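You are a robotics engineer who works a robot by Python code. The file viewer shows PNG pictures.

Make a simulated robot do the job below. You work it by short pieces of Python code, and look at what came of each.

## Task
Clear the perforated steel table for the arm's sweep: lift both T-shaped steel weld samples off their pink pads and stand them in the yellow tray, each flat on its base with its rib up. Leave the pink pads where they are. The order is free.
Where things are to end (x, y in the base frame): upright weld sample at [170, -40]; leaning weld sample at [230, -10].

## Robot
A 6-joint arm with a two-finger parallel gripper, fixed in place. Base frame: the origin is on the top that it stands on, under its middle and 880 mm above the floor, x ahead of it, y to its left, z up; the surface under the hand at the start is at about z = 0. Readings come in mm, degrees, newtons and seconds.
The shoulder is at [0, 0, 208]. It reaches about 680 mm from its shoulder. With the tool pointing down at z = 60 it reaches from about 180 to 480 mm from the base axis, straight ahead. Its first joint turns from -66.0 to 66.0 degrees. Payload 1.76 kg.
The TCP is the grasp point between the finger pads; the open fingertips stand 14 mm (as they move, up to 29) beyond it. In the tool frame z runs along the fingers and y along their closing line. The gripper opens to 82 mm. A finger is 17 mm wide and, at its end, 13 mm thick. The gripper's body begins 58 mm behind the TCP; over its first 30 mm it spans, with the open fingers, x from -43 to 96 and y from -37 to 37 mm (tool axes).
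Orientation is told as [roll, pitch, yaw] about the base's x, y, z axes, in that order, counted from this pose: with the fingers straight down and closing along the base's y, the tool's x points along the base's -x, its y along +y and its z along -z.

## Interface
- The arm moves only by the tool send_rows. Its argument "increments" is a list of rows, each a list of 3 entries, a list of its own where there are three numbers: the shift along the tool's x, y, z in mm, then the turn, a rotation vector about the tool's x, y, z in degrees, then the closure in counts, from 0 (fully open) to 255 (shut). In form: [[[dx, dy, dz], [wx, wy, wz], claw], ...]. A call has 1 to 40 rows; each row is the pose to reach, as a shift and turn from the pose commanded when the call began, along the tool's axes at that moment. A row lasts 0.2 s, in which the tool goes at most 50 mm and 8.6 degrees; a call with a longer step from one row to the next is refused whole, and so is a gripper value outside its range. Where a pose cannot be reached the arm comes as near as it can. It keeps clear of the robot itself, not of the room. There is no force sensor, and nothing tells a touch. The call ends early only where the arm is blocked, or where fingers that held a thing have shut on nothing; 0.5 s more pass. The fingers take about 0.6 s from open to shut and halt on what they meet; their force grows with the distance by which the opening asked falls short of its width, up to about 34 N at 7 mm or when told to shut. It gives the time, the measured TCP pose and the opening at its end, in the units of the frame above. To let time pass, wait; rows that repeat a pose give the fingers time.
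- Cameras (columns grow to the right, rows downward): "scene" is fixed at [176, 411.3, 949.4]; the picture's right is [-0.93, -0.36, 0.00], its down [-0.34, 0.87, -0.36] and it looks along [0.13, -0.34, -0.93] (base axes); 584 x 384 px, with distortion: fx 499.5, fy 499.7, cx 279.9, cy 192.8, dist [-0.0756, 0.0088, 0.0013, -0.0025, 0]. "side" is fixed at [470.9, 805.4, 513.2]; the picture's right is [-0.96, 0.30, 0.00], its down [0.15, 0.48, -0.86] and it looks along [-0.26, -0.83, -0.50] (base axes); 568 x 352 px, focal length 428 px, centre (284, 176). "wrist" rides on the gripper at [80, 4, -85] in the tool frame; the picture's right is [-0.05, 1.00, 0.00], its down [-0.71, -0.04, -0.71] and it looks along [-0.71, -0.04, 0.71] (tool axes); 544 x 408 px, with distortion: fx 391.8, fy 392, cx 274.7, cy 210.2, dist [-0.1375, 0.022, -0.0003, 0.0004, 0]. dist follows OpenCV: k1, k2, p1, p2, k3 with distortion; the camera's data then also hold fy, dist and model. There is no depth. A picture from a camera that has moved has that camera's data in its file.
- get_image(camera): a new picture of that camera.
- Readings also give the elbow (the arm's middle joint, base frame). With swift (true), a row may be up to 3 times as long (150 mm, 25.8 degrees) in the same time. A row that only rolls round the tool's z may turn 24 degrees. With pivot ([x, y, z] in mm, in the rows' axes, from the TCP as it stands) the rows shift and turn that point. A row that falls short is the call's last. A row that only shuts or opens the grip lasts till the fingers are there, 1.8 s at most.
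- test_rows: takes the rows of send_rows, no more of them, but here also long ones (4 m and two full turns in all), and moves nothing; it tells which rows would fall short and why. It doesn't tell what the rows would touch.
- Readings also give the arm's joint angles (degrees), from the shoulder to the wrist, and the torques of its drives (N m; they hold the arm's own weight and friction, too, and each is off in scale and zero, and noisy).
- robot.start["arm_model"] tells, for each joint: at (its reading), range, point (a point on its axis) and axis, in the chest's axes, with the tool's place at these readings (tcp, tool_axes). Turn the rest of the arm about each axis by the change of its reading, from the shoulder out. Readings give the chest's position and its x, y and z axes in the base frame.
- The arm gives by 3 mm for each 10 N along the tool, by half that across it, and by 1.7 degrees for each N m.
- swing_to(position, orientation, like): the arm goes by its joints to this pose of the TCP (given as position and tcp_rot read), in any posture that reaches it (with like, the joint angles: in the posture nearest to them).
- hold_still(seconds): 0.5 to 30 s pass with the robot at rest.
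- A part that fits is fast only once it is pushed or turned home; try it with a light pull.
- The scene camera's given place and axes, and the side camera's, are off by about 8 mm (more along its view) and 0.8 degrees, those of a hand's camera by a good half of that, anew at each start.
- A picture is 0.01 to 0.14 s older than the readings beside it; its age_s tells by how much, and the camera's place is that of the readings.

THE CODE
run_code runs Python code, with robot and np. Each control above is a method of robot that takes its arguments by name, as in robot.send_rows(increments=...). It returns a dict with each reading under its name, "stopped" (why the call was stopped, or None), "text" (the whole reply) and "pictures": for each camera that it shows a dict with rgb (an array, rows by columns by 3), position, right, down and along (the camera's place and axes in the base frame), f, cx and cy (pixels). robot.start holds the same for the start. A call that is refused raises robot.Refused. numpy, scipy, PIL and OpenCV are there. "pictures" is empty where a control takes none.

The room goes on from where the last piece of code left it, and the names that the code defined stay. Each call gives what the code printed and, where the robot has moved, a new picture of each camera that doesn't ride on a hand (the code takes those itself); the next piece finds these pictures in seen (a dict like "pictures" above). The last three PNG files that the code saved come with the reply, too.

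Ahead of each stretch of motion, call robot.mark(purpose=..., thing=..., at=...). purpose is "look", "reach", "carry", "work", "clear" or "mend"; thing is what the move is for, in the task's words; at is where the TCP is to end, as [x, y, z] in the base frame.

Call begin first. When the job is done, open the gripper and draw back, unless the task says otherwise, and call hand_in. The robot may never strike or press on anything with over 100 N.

Request:
begin()

```text
The code runs in /workdir/runs/start0.
time: 0.0
position: [275.3, -43.9, 253.5]
tcp_rot: [0.0, 0.0, 0.0]
width: 81.5
joint angles: [9.0, 0.8, 0.0, 92.6, -0.1, 86.6, -8.9]
joint torques: [0.42, -5.64, 0.04, -3.91, -0.03, -0.01, 0.08]
elbow: [31.3, -7.1, 437.0]
chest position: [-0.0, 0.8, 208.2]
chest axes: [[1.0, -0.0004, 0.0], [0.0004, 1.0, 0.0], [0.0, 0.0, 1.0]]
at 0 s; pictures: scene, side
```

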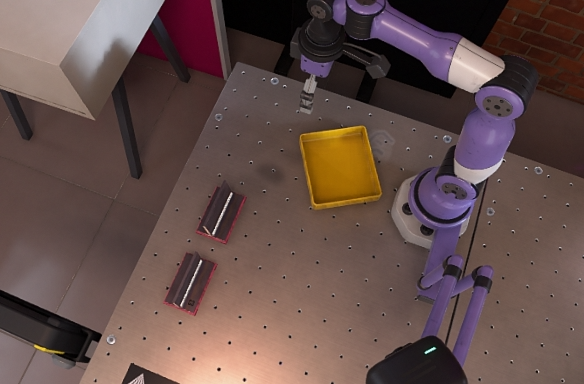

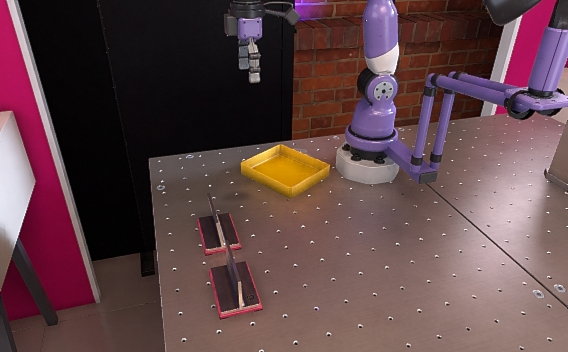

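```python
import numpy as np, cv2
from PIL import Image
print(robot.start.keys())
for k,v in robot.start.items():
    if k!='pictures': print(k, v)
P0=robot.start['pictures']
for c,p in P0.items():
    print(c,{k:v for k,v in p.items() if k!='rgb'})
w=robot.get_image(camera='wrist')
W0=w['pictures']['wrist']
print({k:v for k,v in W0.items() if k!='rgb'})
def crop(p,box,s,name):
    im=Image.fromarray(np.asarray(p['rgb']).astype(np.uint8)).crop(box)
    im=im.resize((im.width*s,im.height*s),Image.BICUBIC); im.save(name)
crop(P0['scene'],(150,170,270,330),7,'a.png')
crop(P0['side'],(180,180,290,330),7,'b.png')
crop(W0,(0,0,544,408),2,'c.png')
```

```text
dict_keys(['stopped', 'text', 'time', 'position', 'tcp_rot', 'width', 'joint angles', 'joint torques', 'elbow', 'chest position', 'chest axes', 'pictures', 'arm_model'])
stopped None
text time: 0.0
position: [275.3, -43.9, 253.5]
tcp_rot: [0.0, 0.0, 0.0]
width: 81.5
joint angles: [9.0, 0.8, 0.0, 92.6, -0.1, 86.6, -8.9]
joint torques: [0.42, -5.64, 0.04, -3.91, -0.03, -0.01, 0.08]
elbow: [31.3, -7.1, 437.0]
chest position: [-0.0, 0.8, 208.2]
chest axes: [[1.0, -0.0004, 0.0], [0.0004, 1.0, 0.0], [0.0, 0.0, 1.0]]
time 0.0
position [275.3, -43.9, 253.5]
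tcp_rot [0.0, 0.0, 0.0]
width 81.5
joint angles [9.0, 0.8, 0.0, 92.6, -0.1, 86.6, -8.9]
joint torques [0.42, -5.64, 0.04, -3.91, -0.03, -0.01, 0.08]
elbow [31.3, -7.1, 437.0]
chest position [-0.0, 0.8, 208.2]
chest axes [[1.0, -0.0004, 0.0], [0.0004, 1.0, 0.0], [0.0, 0.0, 1.0]]
arm_model {'at': [9.0, 0.77, 0.0, 92.64, -0.12, 86.59, -8.87], 'range': [[-64.0, 64.0], [-84.0, 118.0], [0.0, 0.0], [2.0, 147.0], [-84.0, 84.0], [-115.0, 115.0], [-172.0, 172.0]], 'point': [[0.0, 0.0, -108.0], [0.0, 0.0, 0.0], [0.9, -0.1, 69.1], [27.5, -4.4, 230.1], [224.2, -35.5, 243.0], [275.1, -43.5, 239.9], [275.1, -43.5, 178.9]], 'axis': [[0.0, 0.0, -1.0], [0.1565, 0.9877, 0.0], [0.0, 0.0, 0.0], [0.1565, 0.9877, 0.0], [-0.0587, 0.0093, -0.9982], [0.1545, 0.988, 0.0001], [0.0, 0.0001, -1.0]], 'slides': [False, False, False, False, False, False, False], 'tcp': [275.1, -43.5, 45.5], 'tool_axes': [[-1.0, 0.0004, 0.0], [0.0004, 1.0, 0.0001], [0.0, 0.0001, -1.0]]}
scene {'position': array([176. , 411.3, 949.4]), 'right': array([-0.9322, -0.362 ,  0.    ]), 'down': array([-0.3373,  0.8687, -0.3628]), 'along': array([ 0.1313, -0.3382, -0.9319]), 'f': 499.5, 'cx': 279.9, 'cy': 192.8, 'fy': 499.7, 'dist': array([-0.0756,  0.0088,  0.0013, -0.0025,  0.    ]), 'model': 'radial', 'age_s': 0.061}
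wrist {'position': array([195.3, -39.4, 337.7]), 'right': array([0.0537, 0.9985, 0.0014]), 'down': array([ 0.7053, -0.039 ,  0.7078]), 'along': array([ 0.7069, -0.0371, -0.7064]), 'f': 391.8, 'cx': 274.7, 'cy': 210.2, 'fy': 392.0, 'dist': array([-0.1375,  0.022 , -0.0003,  0.0004,  0.    ]), 'model': 'radial', 'age_s': 0.036}
side {'position': array([470.9, 805.4, 513.2]), 'right': array([-0.9553,  0.2957,  0.    ]), 'down': array([ 0.1487,  0.4805, -0.8643]), 'along': array([-0.2556, -0.8257, -0.503 ]), 'f': 428.1, 'cx': 284.0, 'cy': 176.0, 'age_s': 0.089}
{'position': array([195.3, -39.4, 337.7]), 'right': array([0.0537, 0.9985, 0.0014]), 'down': array([ 0.7053, -0.039 ,  0.7078]), 'along': array([ 0.7069, -0.0371, -0.7064]), 'f': 391.8, 'cx': 274.7, 'cy': 210.2, 'fy': 392.0, 'dist': array([-0.1375,  0.022 , -0.0003,  0.0004,  0.    ]), 'model': 'radial', 'age_s': 0.036}
at 0 s; pictures: a.png, b.png, c.png
```

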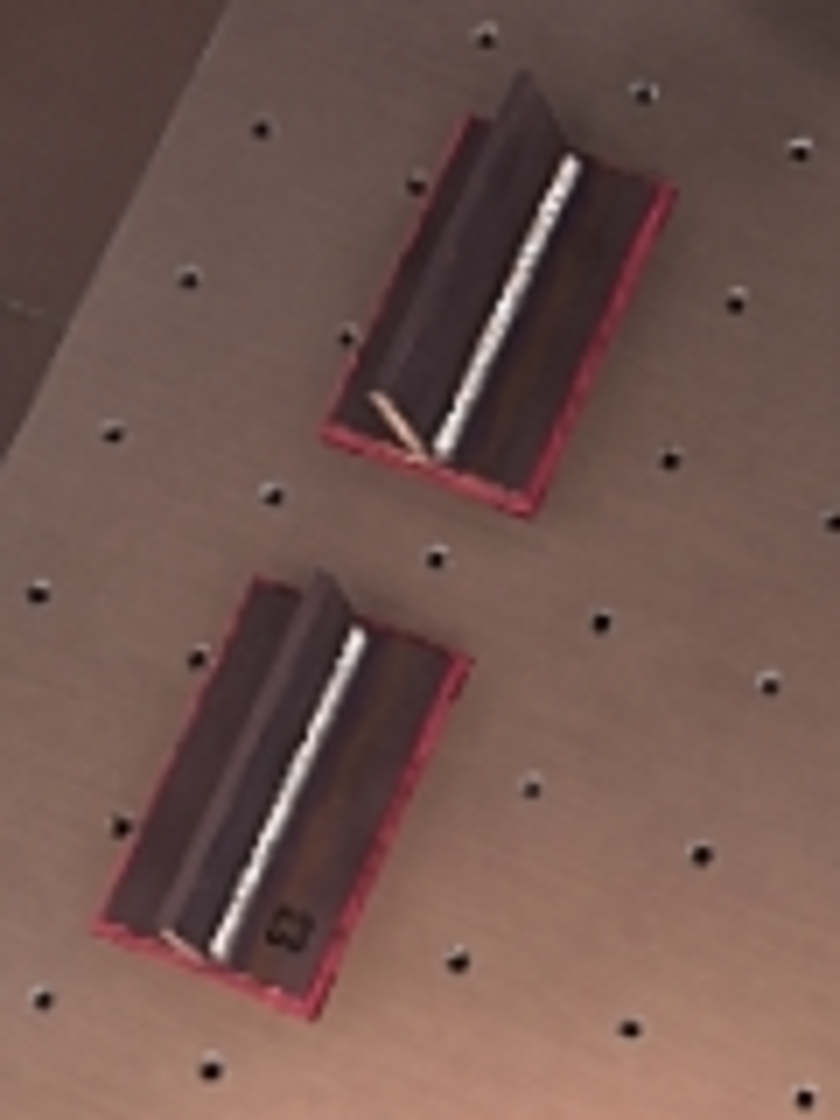

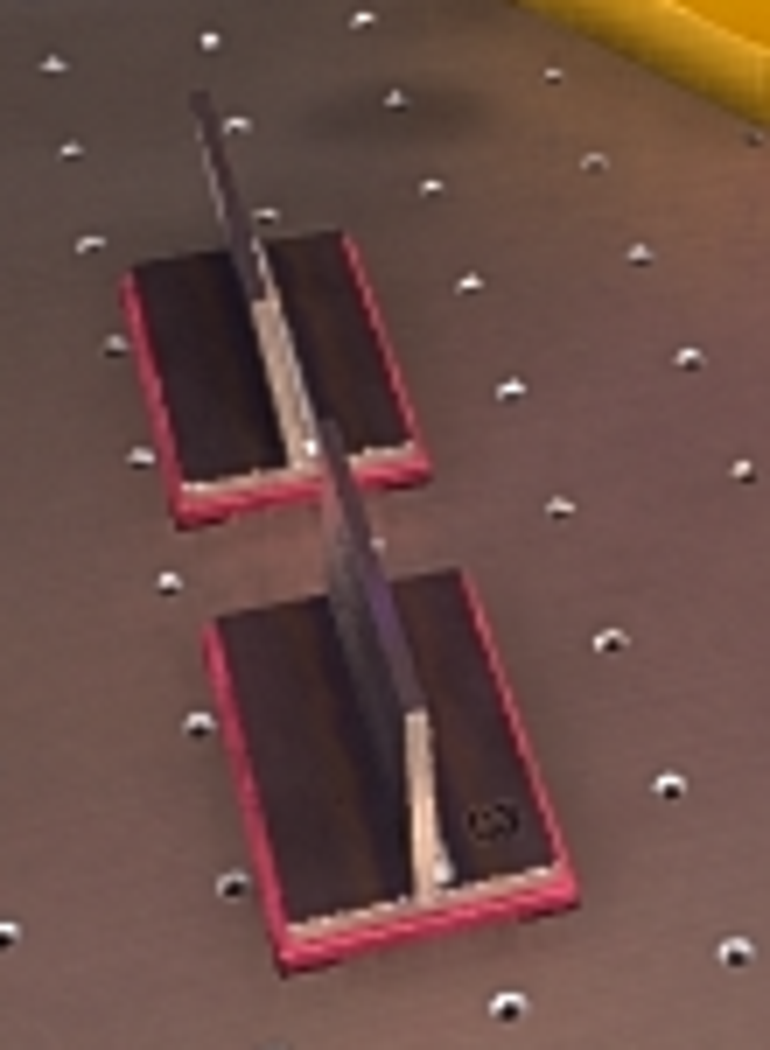

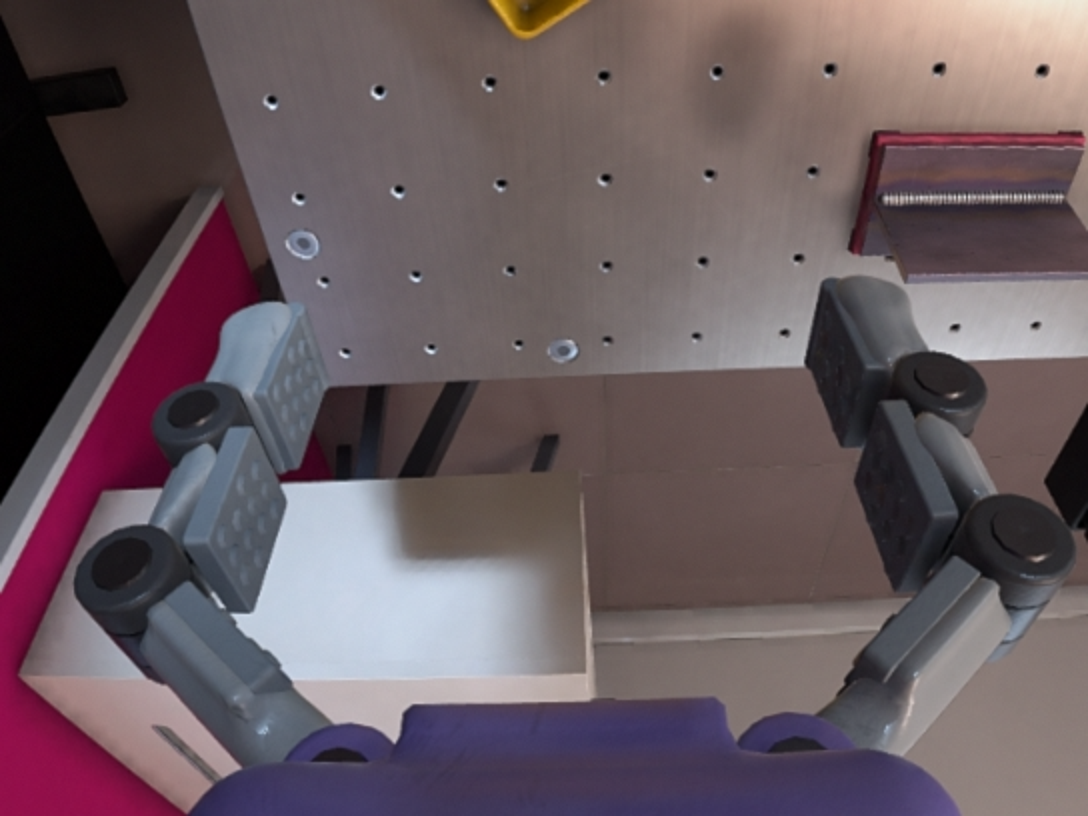

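```python
def Kd(p):
    K=np.array([[p['f'],0,p['cx']],[0,p.get('fy',p['f']),p['cy']],[0,0,1.]])
    d=np.array(p.get('dist',np.zeros(5)),float)
    return K,d
def Rc(p): return np.array([p['right'],p['down'],p['along']],float)
def ray(p,uv):
    K,d=Kd(p)
    uv=np.array(uv,float).reshape(-1,1,2)
    n=cv2.undistortPointsIter(uv,K,d,None,None,(3,50,1e-9)).reshape(-1,2)
    r=np.c_[n,np.ones(len(n))]@Rc(p)
    return r/np.linalg.norm(r,axis=1)[:,None]
def onz(p,uv,z=0):
    r=ray(p,uv); o=np.array(p['position'])
    return o+r*((z-o[2])/r[:,2])[:,None]
def proj(p,X):
    K,d=Kd(p); X=np.array(X,float).reshape(-1,3)
    c=(X-np.array(p['position']))@Rc(p).T
    return cv2.projectPoints(c,np.zeros(3),np.zeros(3),K,d)[0].reshape(-1,2)
def tri(obs):
    A=np.zeros((3,3));b=np.zeros(3)
    for p,uv in obs:
        r=ray(p,uv)[0];M=np.eye(3)-np.outer(r,r);A+=M;b+=M@np.array(p['position'])
    X=np.linalg.solve(A,b)
    return X,[np.round(proj(p,X)[0]-uv,1) for p,uv in obs]
np.set_printoptions(precision=1,suppress=True,linewidth=150)
S=P0['scene'];D=P0['side']
sa=lambda x,y:np.array([150+(x+.5)/7-.5,170+(y+.5)/7-.5])
sb=lambda x,y:np.array([180+(x+.5)/7-.5,180+(y+.5)/7-.5])
for n,a,b in [('L top far',(524,72),(200,95)),('L top near',(374,396),(263,303)),('L foot near',(425,457),(300,465)),('U top far',(322,572),(331,422)),('U top near',(166,934),(416,712)),('U foot near',(205,960),(427,895)),
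  ('padL1',(322,437),(178,525)),('padL2',(533,518),(432,475)),('padL3',(677,187),(348,232)),('padL4',(470,115),(124,272)),('padU1',(95,932),(282,968)),('padU2',(318,1020),(578,900)),('padU3',(472,657),(470,570)),('padU4',(256,577),(205,625))]:
    print(n,tri([(S,sa(*a)),(D,sb(*b))]))
print(onz(S,[sa(*q) for q in [(486,39),(643,95),(799,152),(260,130),(416,186),(736,303),(189,280),(346,338),(670,460),(113,434),(273,496),(436,558),(601,623)]]))
print(onz(D,[sb(*q) for q in [(167,582),(199,724),(233,885),(509,1005),(736,951),(669,785),(610,640),(559,506),(511,388),(469,283),(430,187),(395,99)]]))
print(onz(W0,np.array([(271,101),(379,92),(489,83),(603,76),(717,72),(830,69),(939,69),(1042,70),(299,198),(398,190),(501,184),(604,179),(709,175),(812,171)])/2))
crop(S,(280,105,400,225),8,'a.png')
crop(D,(230,130,345,210),8,'b.png')
crop(W0,(400,40,544,170),7,'c.png')
```

```text
L top far (array([406. , 108.4,  77.1]), [array([0.2, 0.1]), array([-0.2, -0.1])])
L top near (array([405.7, 206.8,  76.9]), [array([0.3, 0.3]), array([-0.4, -0.1])])
L foot near (array([399.8, 205. ,  23.5]), [array([0.1, 0.1]), array([-0.1, -0.1])])
U top far (array([398.5, 254.7,  75.3]), [array([0.5, 0.5]), array([-0.7, -0.2])])
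U top near (array([397.9, 352.3,  74.1]), [array([-0.1, -0.1]), array([0.2, 0. ])])
U foot near (array([398.6, 351.3,  20.6]), [array([0.1, 0.1]), array([-0.1, -0.1])])
padL1 (array([431.6, 207.9,  14.1]), [array([-0., -0.]), array([ 0.1, -0. ])])
padL2 (array([366.9, 208.3,  14.8]), [array([0.1, 0.1]), array([-0.2, -0.1])])
padL3 (array([367.2, 105.2,  21.3]), [array([-0.3, -0.3]), array([0.4, 0.1])])
padL4 (array([430.7, 106.6,  21.9]), [array([-0.3, -0.2]), array([0.4, 0.1])])
padU1 (array([431. , 354.9,  12.9]), [array([0.1, 0.1]), array([-0.1, -0. ])])
padU2 (array([366.2, 354. ,  11.5]), [array([0.1, 0.1]), array([-0.1, -0.1])])
padU3 (array([366.2, 250.8,  18.4]), [array([0.1, 0.1]), array([-0.1, -0. ])])
padU4 (array([430.8, 251.7,  18.7]), [array([-0.1, -0.1]), array([0.2, 0. ])])
[[441.4  75.8   0. ]
 [391.2  75.5   0. ]
 [341.8  75.6   0. ]
 [491.5 126.3   0. ]
 [441.6 125.8   0. ]
 [341.3 125.3   0. ]
 [490.9 176.   -0. ]
 [441.3 175.5   0. ]
 [340.9 175.4   0. ]
 [491.1 225.7   0. ]
 [441.  225.7   0. ]
 [390.9 225.4   0. ]
 [340.6 225.7   0. ]]
[[436.3 212.    0. ]
 [436.  264.3   0. ]
 [436.2 316.7   0. ]
 [385.1 367.6   0. ]
 [334.3 367.9   0. ]
 [334.6 316.4   0. ]
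 [335.  265.5   0. ]
 [334.5 212.9   0. ]
 [334.8 161.    0. ]
 [334.9 109.8   0. ]
 [335.2  58.2   0. ]
 [335.3   6.2   0. ]]
[[ 325.1 -170.4    0. ]
 [ 325.3 -120.9    0. ]
 [ 324.8  -72.2    0. ]
 [ 324.4  -22.7    0. ]
 [ 324.4   26.7    0. ]
 [ 324.    76.4    0. ]
 [ 323.9  126.     0. ]
 [ 323.5  175.3    0. ]
 [ 374.3 -170.1    0. ]
 [ 373.8 -121.     0. ]
 [ 373.9  -71.5    0. ]
 [ 374.   -22.8    0. ]
 [ 373.9   26.8    0. ]
 [ 373.3   76.     0. ]]
at 0 s; pictures: a.png, b.png, c.png
```

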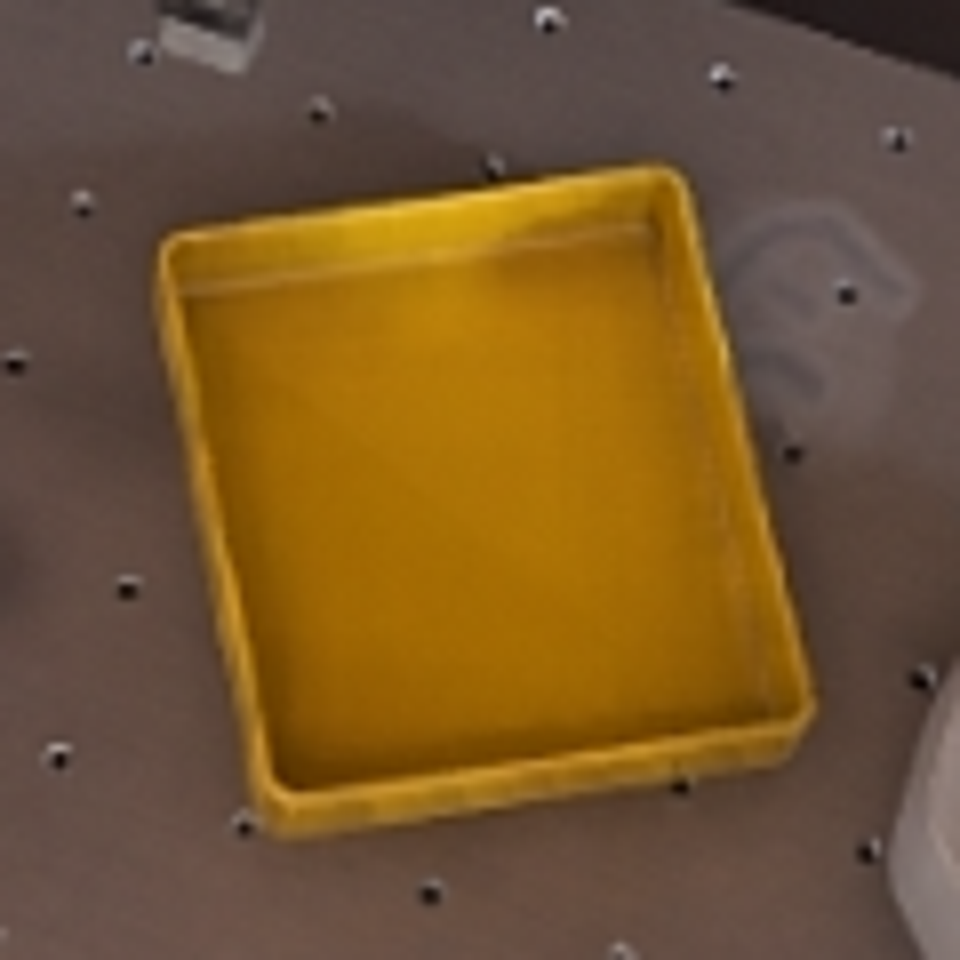

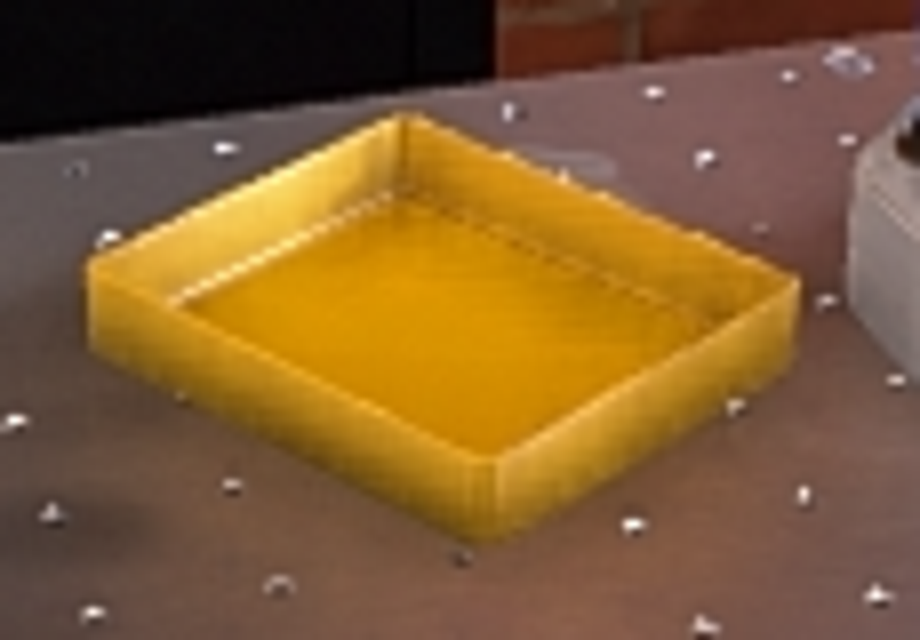

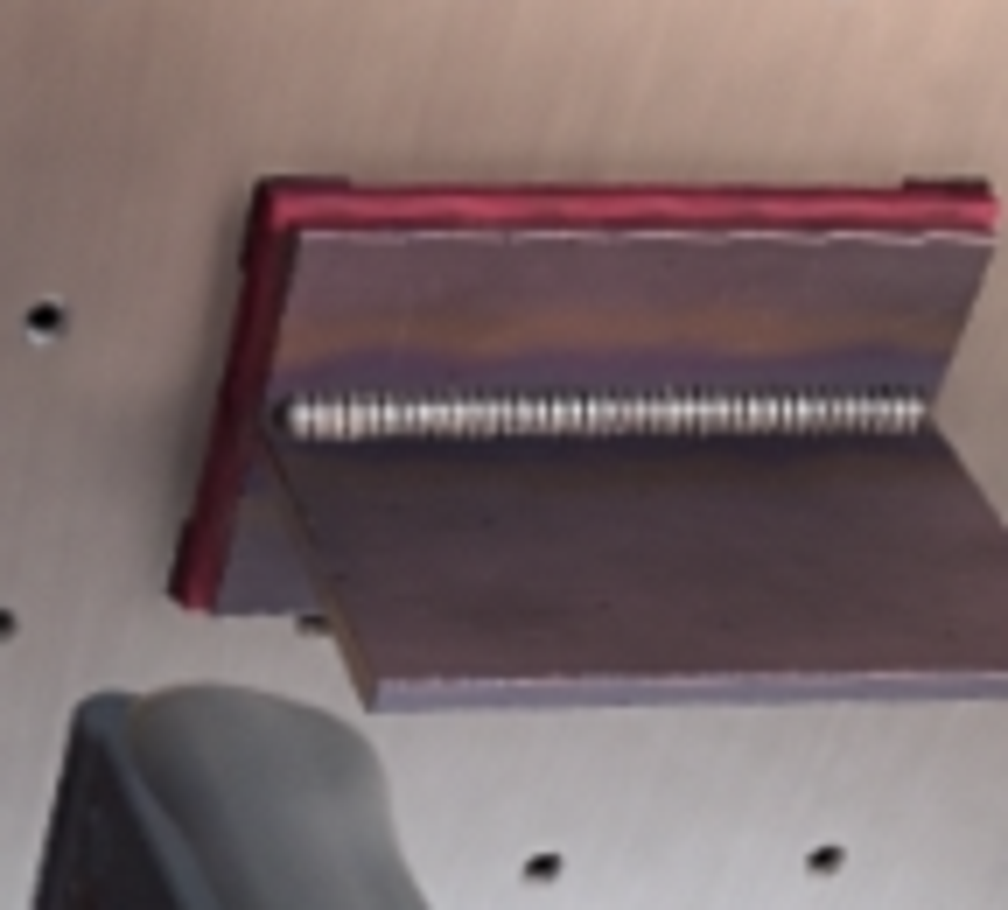

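```python
from scipy import ndimage as ni
from scipy.optimize import least_squares
from scipy.spatial.transform import Rotation as Rot
from PIL import ImageDraw
def gray(p): return np.asarray(p['rgb']).astype(float).mean(2)
def holes(p,x0,y0,rad,thr=14,irange=range(-6,4),jrange=range(-4,13),win=3):
    g=gray(p); bg=ni.median_filter(g,size=int(rad*5)|1); d=g-bg
    e=ni.gaussian_filter(np.abs(d),rad*0.6)
    out=[]
    for i in irange:
        for j in jrange:
            X=np.array([x0+50*i,y0+50*j,0.])
            c=(X-p['position'])@Rc(p).T
            if c[2]<30 or abs(c[0]/c[2])>.85 or abs(c[1]/c[2])>.65: continue
            uv=proj(p,X)[0];u,v=np.round(uv).astype(int)
            m=win+int(rad*2)+2
            if not(m<=u<g.shape[1]-m and m<=v<g.shape[0]-m): continue
            sub=e[v-win:v+win+1,u-win:u+win+1]; a,b=np.unravel_index(sub.argmax(),sub.shape)
            if sub.max()<thr or a in(0,2*win) or b in(0,2*win): continue
            u2,v2=u+b-win,v+a-win; r=int(np.ceil(rad*1.3))
            yy,xx=np.mgrid[-r-2:r+3,-r-2:r+3]
            pa=np.abs(d[v2-r-2:v2+r+3,u2-r-2:u2+r+3]); rr=np.hypot(xx,yy)
            if pa[rr>r+.6].mean()>3.5: continue
            wgt=np.clip(pa-5,0,30)*(rr<=r+.5)
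            out.append((i,j,u2+(wgt*xx).sum()/wgt.sum(),v2+(wgt*yy).sum()/wgt.sum()))
    return np.array(out)
def show(p,pts,name,s=2):
    im=Image.fromarray(np.asarray(p['rgb']).astype(np.uint8)); im=im.resize((im.width*s,im.height*s),Image.BICUBIC)
    dr=ImageDraw.Draw(im)
    for u,v in pts:
        u=(u+.5)*s-.5;v=(v+.5)*s-.5;dr.ellipse([u-7,v-7,u+7,v+7],outline=(0,255,0))
    im.save(name)
HS=holes(S,341.3,25.5,1.8,thr=7,win=4); HD=holes(D,335,6.5,2,thr=8,win=5,jrange=range(-2,10)); HW=holes(W0,324.4,26.7,3.5,thr=10,win=4)
print(len(HS),len(HD),len(HW))
show(S,HS[:,2:],'a.png');show(D,HD[:,2:],'b.png');show(W0,HW[:,2:],'c.png')
```

```text
99 58 28
at 0 s; pictures: a.png, b.png, c.png
```

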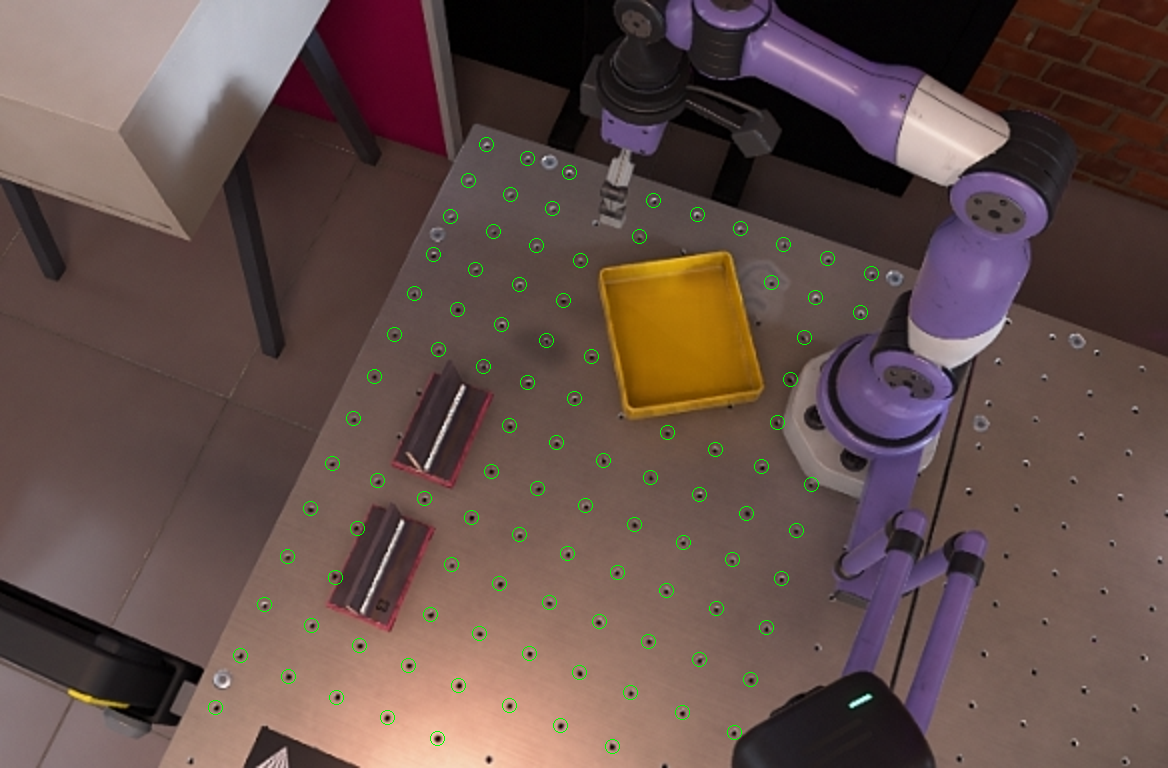

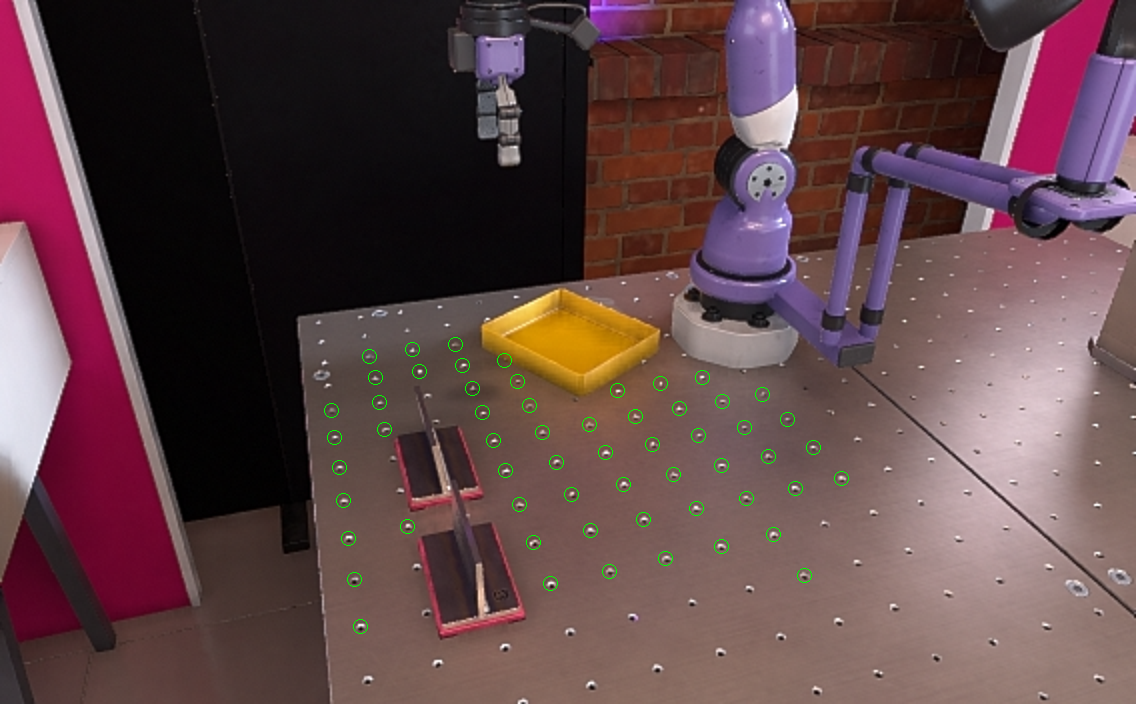

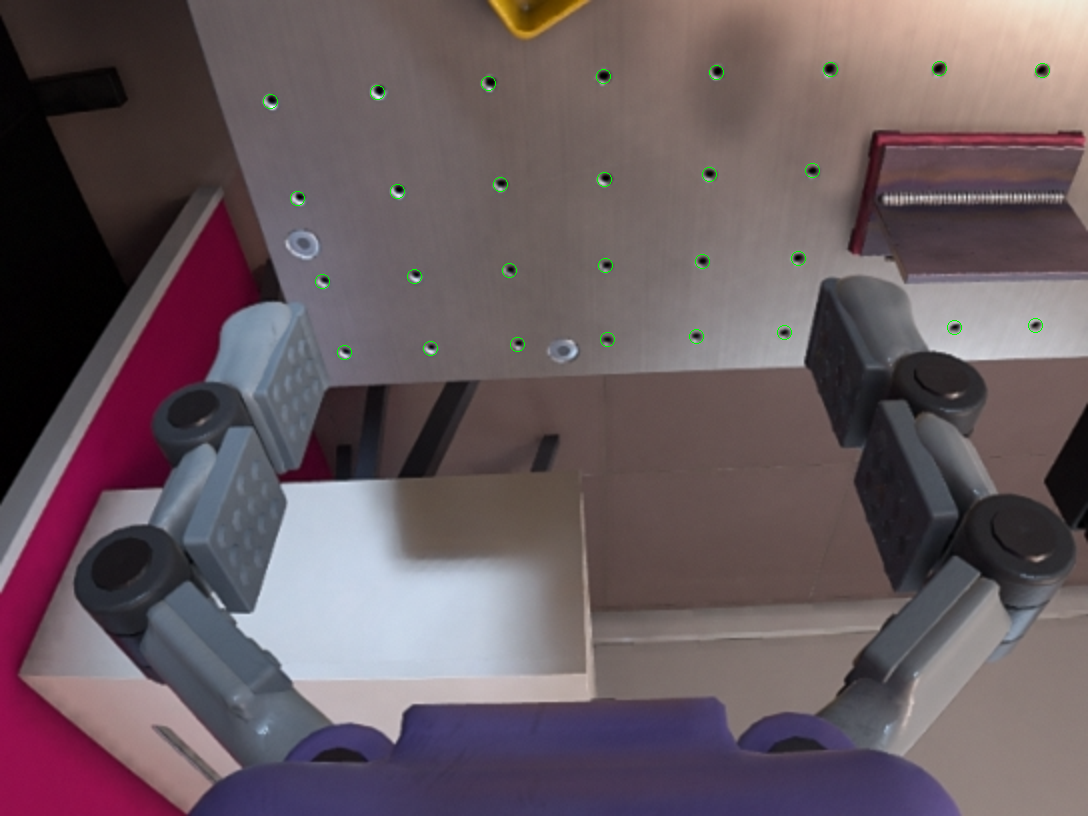

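```python
def adj(p,d):
    # d: shift (camera axes), rotvec deg (camera axes)
    R=Rc(p); U,_,Vt=np.linalg.svd(R); R=U@Vt
    q=dict(p); q['position']=np.array(p['position'])+np.array(d[:3])@R
    R2=Rot.from_rotvec(np.radians(d[3:6])).as_matrix().T@R
    q['right'],q['down'],q['along']=R2
    return q
def grid(g,H):
    c,s=np.cos(np.radians(g[2])),np.sin(np.radians(g[2]))
    a=H[:,0]*g[4];b=H[:,1]*g[4]
    return np.c_[g[0]+c*a-s*b,g[1]+s*a+c*b,np.full(len(H),g[3])]
WV=[(W0,HW)]
anch=[]
def res(x):
    g=x[:5];s=adj(S,x[5:11]);d=adj(D,x[11:17])
    r=[((proj(s,grid(g,HS))-HS[:,2:])/.3).ravel(),((proj(d,grid(g,HD))-HD[:,2:])/.4).ravel()]
    for w,H in WV: r.append(((proj(adj(w,x[17:23]),grid(g,H))-H[:,2:])/.5).ravel())
    for cam,X,uv,sg in anch: r.append((proj({'s':s,'d':d,'w':adj(W0,x[17:23])}[cam],X)[0]-uv)/sg)
    pr=np.array([5,5,8,.5,.5,.5])
    r+= [x[5:11]/pr,x[11:17]/pr,x[17:23]/(pr*.55),[g[3]/1.,(g[4]-50)/.2]]
    return np.concatenate(r)
x0=np.r_[330,25,0,0,50,np.zeros(18)]
f=least_squares(res,x0,loss='soft_l1',f_scale=2)
np.set_printoptions(precision=2)
print(f.x[:5],f.x[5:11],f.x[11:17],f.x[17:],np.sqrt(np.mean(f.fun**2)))
print(np.sqrt(np.diag(np.linalg.inv(f.jac.T@f.jac))))
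S1=adj(S,f.x[5:11]);D1=adj(D,f.x[11:17]);W1=adj(W0,f.x[17:])
def cropm(p,box,s,name,pts=(),lines=(),gam=1):
    a=np.asarray(p['rgb']).astype(float); a=255*(a/255)**gam
    im=Image.fromarray(a.astype(np.uint8)).crop(box)
    im=im.resize((im.width*s,im.height*s),Image.BICUBIC);dr=ImageDraw.Draw(im)
    T=lambda X:(proj(p,X)-box[:2]+.5)*s-.5
    if len(pts):
        for u,v in T(pts): dr.ellipse([u-3,v-3,u+3,v+3],outline=(0,255,0))
    for A,B in lines:
        q=T(np.linspace(A,B,8)); dr.line([tuple(t) for t in q],fill=(0,255,255))
    im.save(name)
t=np.array(robot.start['position'])
pts=[t+[a,b,14*-1] for a in(-8.5,8.5) for b in (-53.7,-40.7,40.7,53.7)]+[t+[0,0,z] for z in (0,58,100,150)]
cropm(S1,(270,0,400,125),7,'a.png',pts);cropm(D1,(210,0,310,100),9,'b.png',pts);cropm(W1,(0,0,544,408),2,'c.png',pts[:9])
```

```text
[329.43  26.84   0.22  -0.15  50.  ] [ 4.13  0.12 -1.1  -0.33  0.37 -0.03] [ 1.25  2.22  5.4  -0.4   0.45 -0.63] [ 0.5   2.67 -0.74 -0.42 -0.12  0.01] 0.5774791630938323
[2.9  2.42 0.2  0.96 0.16 2.94 2.45 3.39 0.07 0.1  0.19 3.32 1.8  3.61 0.08 0.18 0.11 2.37 2.24 2.39 0.16 0.17 0.15]
at 0 s; pictures: a.png, b.png, c.png
```

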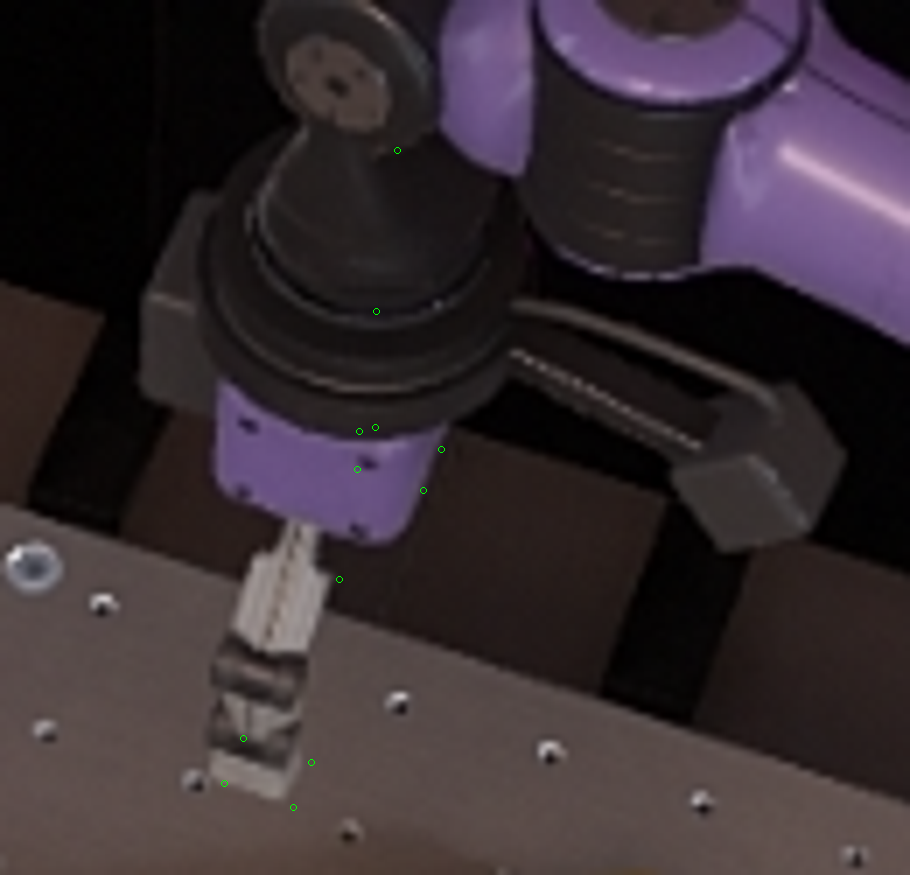

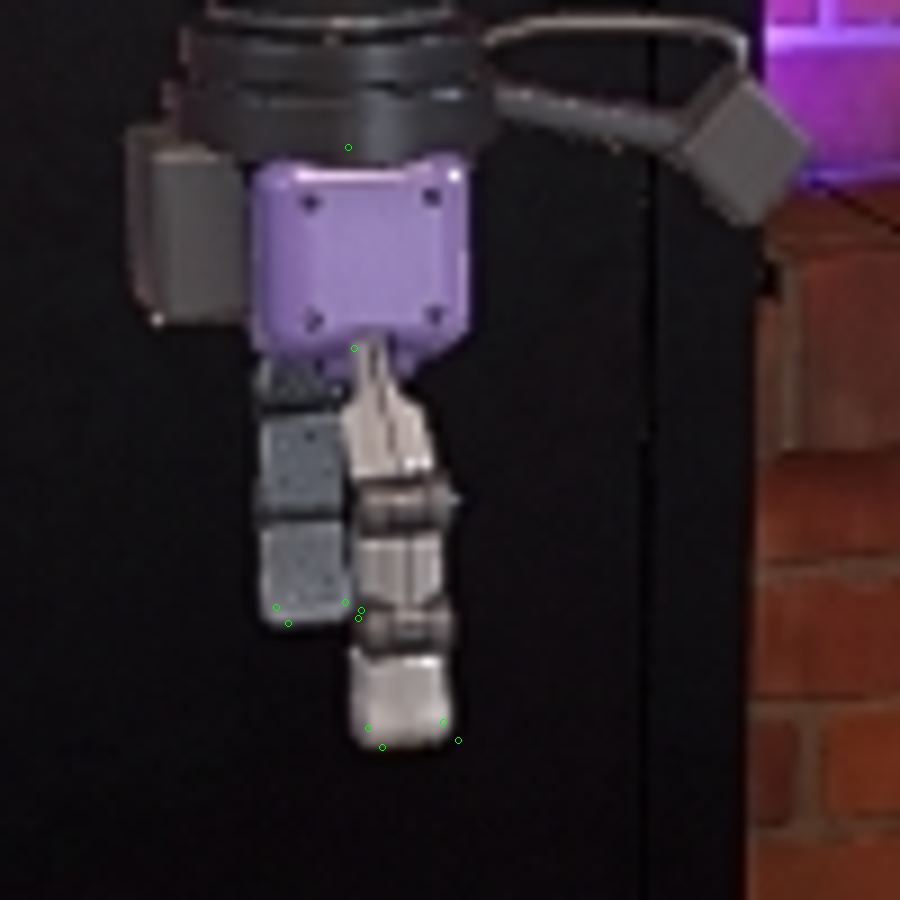

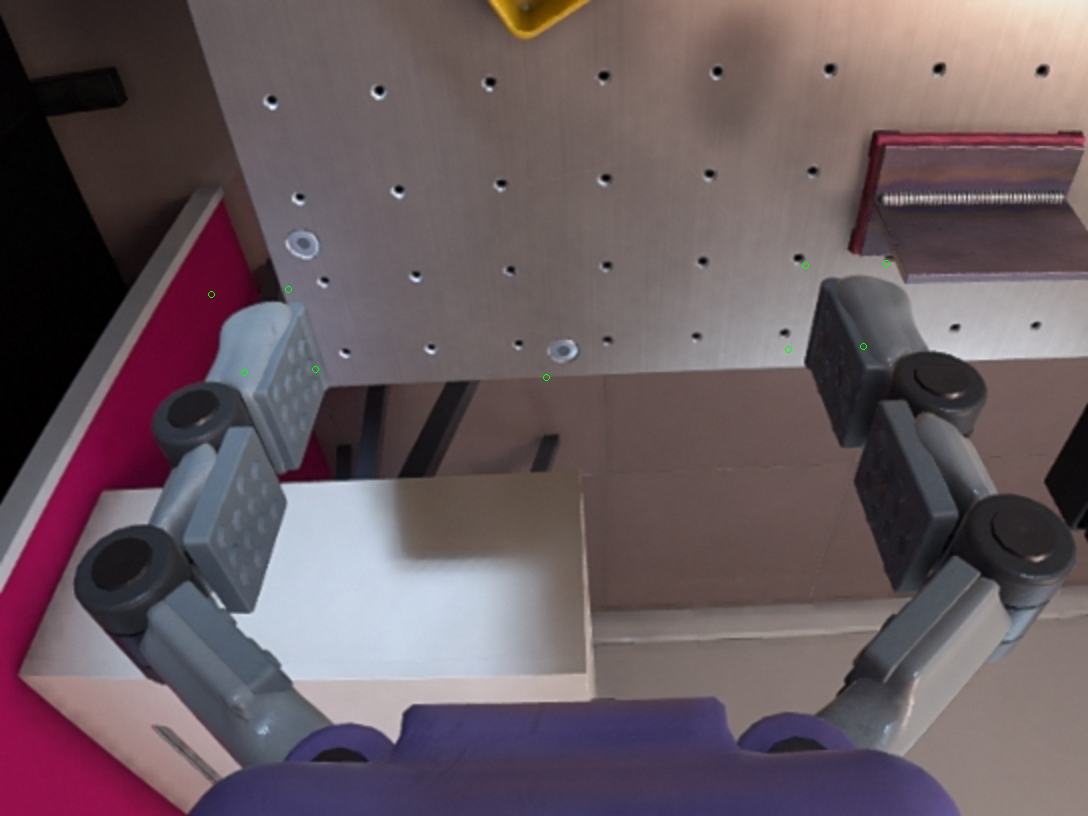

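```python
h=lambda x,y:np.array([(x+.5)/2-.5,(y+.5)/2-.5])
anch=[('w',t+[-8.5,-40.7,-14],h(303,304),2.),('w',t+[8.5,-40.7,-14],h(329,385),2.),('w',t+[-8.5,40.7,-14],h(822,281),2.),('w',t+[8.5,40.7,-14],h(805,362),2.),
 ('s',t+[0,53.7,-14],np.array([270+(247+.5)/7-.5,(790+.5)/7-.5]),np.array([.7,1.5])),
 ('d',t+[0,-40.7,-14],np.array([210+(308+.5)/9-.5,(624+.5)/9-.5]),np.array([.6,1.])),
 ('d',t+[0,50,-14],np.array([210+(403+.5)/9-.5,(742+.5)/9-.5]),np.array([.6,1.]))]
f=least_squares(res,x0,loss='soft_l1',f_scale=2)
print(f.x[:5],f.x[5:11],f.x[11:17],f.x[17:],np.sqrt(np.mean(f.fun**2)))
print(np.sqrt(np.diag(np.linalg.inv(f.jac.T@f.jac))));print(f.fun[-34:-20])
S1=adj(S,f.x[5:11]);D1=adj(D,f.x[11:17]);W1=adj(W0,f.x[17:])
for n,a,b in [('L top far',(524,72),(200,95)),('L top near',(374,396),(263,303)),('L foot near',(425,457),(300,465)),('U top far',(322,572),(331,422)),('U top near',(166,934),(416,712)),('U foot near',(205,960),(427,895)),
  ('padL1',(322,437),(178,525)),('padL2',(533,518),(432,475)),('padL3',(677,187),(348,232)),('padL4',(470,115),(124,272)),('padU1',(95,932),(282,968)),('padU2',(318,1020),(578,900)),('padU3',(472,657),(470,570)),('padU4',(256,577),(205,625))]:
    print(n,tri([(S1,sa(*a)),(D1,sb(*b))]))
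wc=lambda x,y:np.array([400+(x+.5)/7-.5,40+(y+.5)/7-.5])
print('Ltop',tri([(S1,sa(524,72)),(D1,sb(200,95)),(W1,wc(374,697))]))
print('Lbase corner',tri([(S1,sa(657,181)),(D1,sb(340,232)),(W1,wc(302,234))]))
ta=lambda x,y:np.array([280+(x+.5)/8-.5,105+(y+.5)/8-.5])
tb=lambda x,y:np.array([230+(x+.5)/8-.5,130+(y+.5)/8-.5])
TR=[]
for a,b in [((168,240),(90,266)),((677,170),(405,115)),((811,712),(798,281)),((277,800),(486,463))]:
    X,e=tri([(S1,ta(*a)),(D1,tb(*b))]);TR.append(X);print('tray',X,e)
TR=np.array(TR);print(TR.mean(0));
for i in range(4):
    d=TR[(i+1)%4]-TR[i];print(np.linalg.norm(d),np.degrees(np.arctan2(d[1],d[0])))
```

```text
[326.68  24.55   0.11  -0.61  49.9 ] [ 6.45 -0.75  1.82 -0.33  0.43  0.07] [ 1.63  1.31  9.9  -0.4   0.54 -0.56] [-1.96  0.5  -1.46 -0.36 -0.14  0.11] 0.5827567331621077
[0.64 0.69 0.18 0.83 0.14 1.89 1.34 2.49 0.06 0.1  0.17 2.72 1.33 2.62 0.07 0.16 0.1  0.51 0.46 0.79 0.12 0.16 0.14]
[ 0.36  0.21  0.42 -0.5  -0.64 -0.   -0.79  0.21 -0.36  0.7   0.92 -0.42  0.57 -0.37]
L top far (array([394.91, 102.84,  62.19]), [array([0.1, 0.1]), array([-0.2, -0.1])])
L top near (array([394.81, 202.69,  63.7 ]), [array([0.2, 0.2]), array([-0.3, -0.1])])
L foot near (array([388.34, 201.13,   9.84]), [array([0.1, 0.1]), array([-0.1, -0. ])])
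U top far (array([387.73, 251.18,  62.91]), [array([0.4, 0.4]), array([-0.5, -0.2])])
U top near (array([387.34, 349.83,  63.34]), [array([-0.3, -0.3]), array([0.5, 0.1])])
U foot near (array([387.46, 348.97,   9.4 ]), [array([-0.1, -0.1]), array([0.2, 0. ])])
padL1 (array([420.29, 204.03,   0.14]), [array([-0., -0.]), array([0., 0.])])
padL2 (array([355.09, 204.54,   1.36]), [array([0., 0.]), array([-0.1, -0. ])])
padL3 (array([355.22,  99.98,   6.19]), [array([-0.3, -0.3]), array([0.5, 0.1])])
padL4 (array([419.29, 101.22,   6.31]), [array([-0.2, -0.2]), array([0.3, 0.1])])
padU1 (array([419.95, 352.53,   1.46]), [array([-0.1, -0.1]), array([0.1, 0. ])])
padU2 (array([354.82, 351.81,   0.53]), [array([-0.1, -0.1]), array([0.2, 0.1])])
padU3 (array([354.63, 247.53,   5.75]), [array([-0.1, -0.1]), array([0.1, 0. ])])
padU4 (array([419.59, 248.38,   5.57]), [array([-0.2, -0.2]), array([0.2, 0.1])])
Ltop (array([394.93, 103.32,  62.8 ]), [array([0. , 0.2]), array([-0.2, -0.2]), array([-0.2, -0.2])])
Lbase corner (array([359.14, 102.79,   9.81]), [array([0.1, 0.5]), array([-0.2, -0.2]), array([-0.5,  0.2])])
tray [297.13 -59.03  27.57] [array([0.1, 0.1]), array([-0.1, -0. ])]
tray [ 180.5  -127.11   27.86] [array([-0.1, -0.1]), array([0.1, 0. ])]
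tray [103.19   6.16  27.72] [array([0.2, 0.2]), array([-0.2, -0.1])]
tray [219.88  75.36  27.62] [array([-0.1, -0.1]), array([0.1, 0. ])]
[200.17 -26.15  27.69]
135.04524279048246 -149.72999999523594
154.06557386203878 120.11528134830976
135.65865817760474 30.67006084716993
155.01557064752976 -60.10937974894871
at 0 s; pictures: none, as the robot has not moved
```

```python
def Rz(a): return Rot.from_euler('z',a,degrees=True).as_matrix()
def rect(c,yaw,a,b,z):
    P=np.array([[a,b,0],[-a,b,0],[-a,-b,0],[a,-b,0]])@Rz(yaw).T+[c[0],c[1],z]
    return [(P[i],P[(i+1)%4]) for i in range(4)]
def ortho(p,c,yaw,z,ha,hb,s=5):
    a,b=np.meshgrid(np.arange(-ha,ha,1/s),np.arange(-hb,hb,1/s))
    X=np.c_[a.ravel(),-b.ravel(),np.zeros(a.size)]@Rz(yaw).T+[c[0],c[1],z]
    K,d=Kd(p); q=(X-p['position'])@Rc(p).T; x=q[:,0]/q[:,2];y=q[:,1]/q[:,2];r2=x*x+y*y
    k=1+d[0]*r2+d[1]*r2*r2
    u=K[0,0]*(x*k+2*d[2]*x*y+d[3]*(r2+2*x*x))+K[0,2];v=K[1,1]*(y*k+d[2]*(r2+2*y*y)+2*d[3]*x*y)+K[1,2]
    im=cv2.remap(np.asarray(p['rgb']).astype(np.uint8),u.reshape(a.shape).astype('f4'),v.reshape(a.shape).astype('f4'),cv2.INTER_CUBIC)
    return im
Image.fromarray(np.hstack([ortho(S1,(200,-26),30,28,90,100,4),ortho(D1,(200,-26),30,28,90,100,4)])).save('a.png')
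Image.fromarray(np.hstack([ortho(S1,(200,-26),30,2,90,100,4),ortho(D1,(200,-26),30,2,90,100,4)])).save('b.png')
R0=np.diag([-1.,1,-1])
def Rtool(rpy): return Rot.from_euler('xyz',rpy,degrees=True).as_matrix()@R0
cmdp=np.array(robot.start['position'],float);cmdR=Rtool([0,0,0])
def row(p,R,c,p0=None,Rr=None):
    p0=cmdp if p0 is None else p0; Rr=cmdR if Rr is None else Rr
    return [[float(v) for v in Rr.T@(np.array(p)-p0)],[float(v) for v in Rot.from_matrix(Rr.T@R).as_rotvec(degrees=True)],int(c)]
Rx=lambda a:Rot.from_euler('x',a,degrees=True).as_matrix()
Ry=lambda a:Rot.from_euler('y',a,degrees=True).as_matrix()
RL=Ry(7)@Rtool([0,0,90])
print(RL[:,2])
print(robot.test_rows(increments=[row([402,152,125],RL,130),row([394,152,54],RL,130),row([394,152,130],RL,130),row([235,-7,130],Rz(30)@RL,130),row([235,-7,50],Rz(30)@RL,130)])['text'])
for lean in (0,5,10):
    RU=Rx(lean)@Rtool([0,0,90])
    print(lean,RU[:,2],robot.test_rows(increments=[row([387,300,125],RU,130),row([387,300,54],RU,130),row([387,300,130],RU,130),row([171,-42,150],Rz(30)@RU,130),row([171,-42,50],Rz(30)@RU,130)])['text'])
```

```text
[-0.12  0.   -0.99]
would fall short: row 1, 3 (row 1: the arm can't take that pose from this posture; short by 17.0 mm and 6.0 degrees; another posture of the arm reaches the last pose)
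0 [ 0.  0. -1.] would fall short: row 1, 2, 3, 5 (row 1: the arm is stretched; short by 30.0 mm and 7.0 degrees; no clear posture reaches the last pose from here; it does with the tool turned by [-14.0, 4.0, 0.0] degrees about the base axes)
5 [ 0.    0.09 -1.  ] would fall short: row 1, 2, 3 (row 1: the arm can't take that pose from this posture; short by 44.0 mm and 10.0 degrees; another posture of the arm reaches the last pose)
10 [ 0.    0.17 -0.98] would fall short: row 1, 2, 3 (row 1: the arm can't take that pose from this posture; short by 36.0 mm and 8.0 degrees; another posture of the arm reaches the last pose)
at 0 s; pictures: scene, side, a.png, b.png
```

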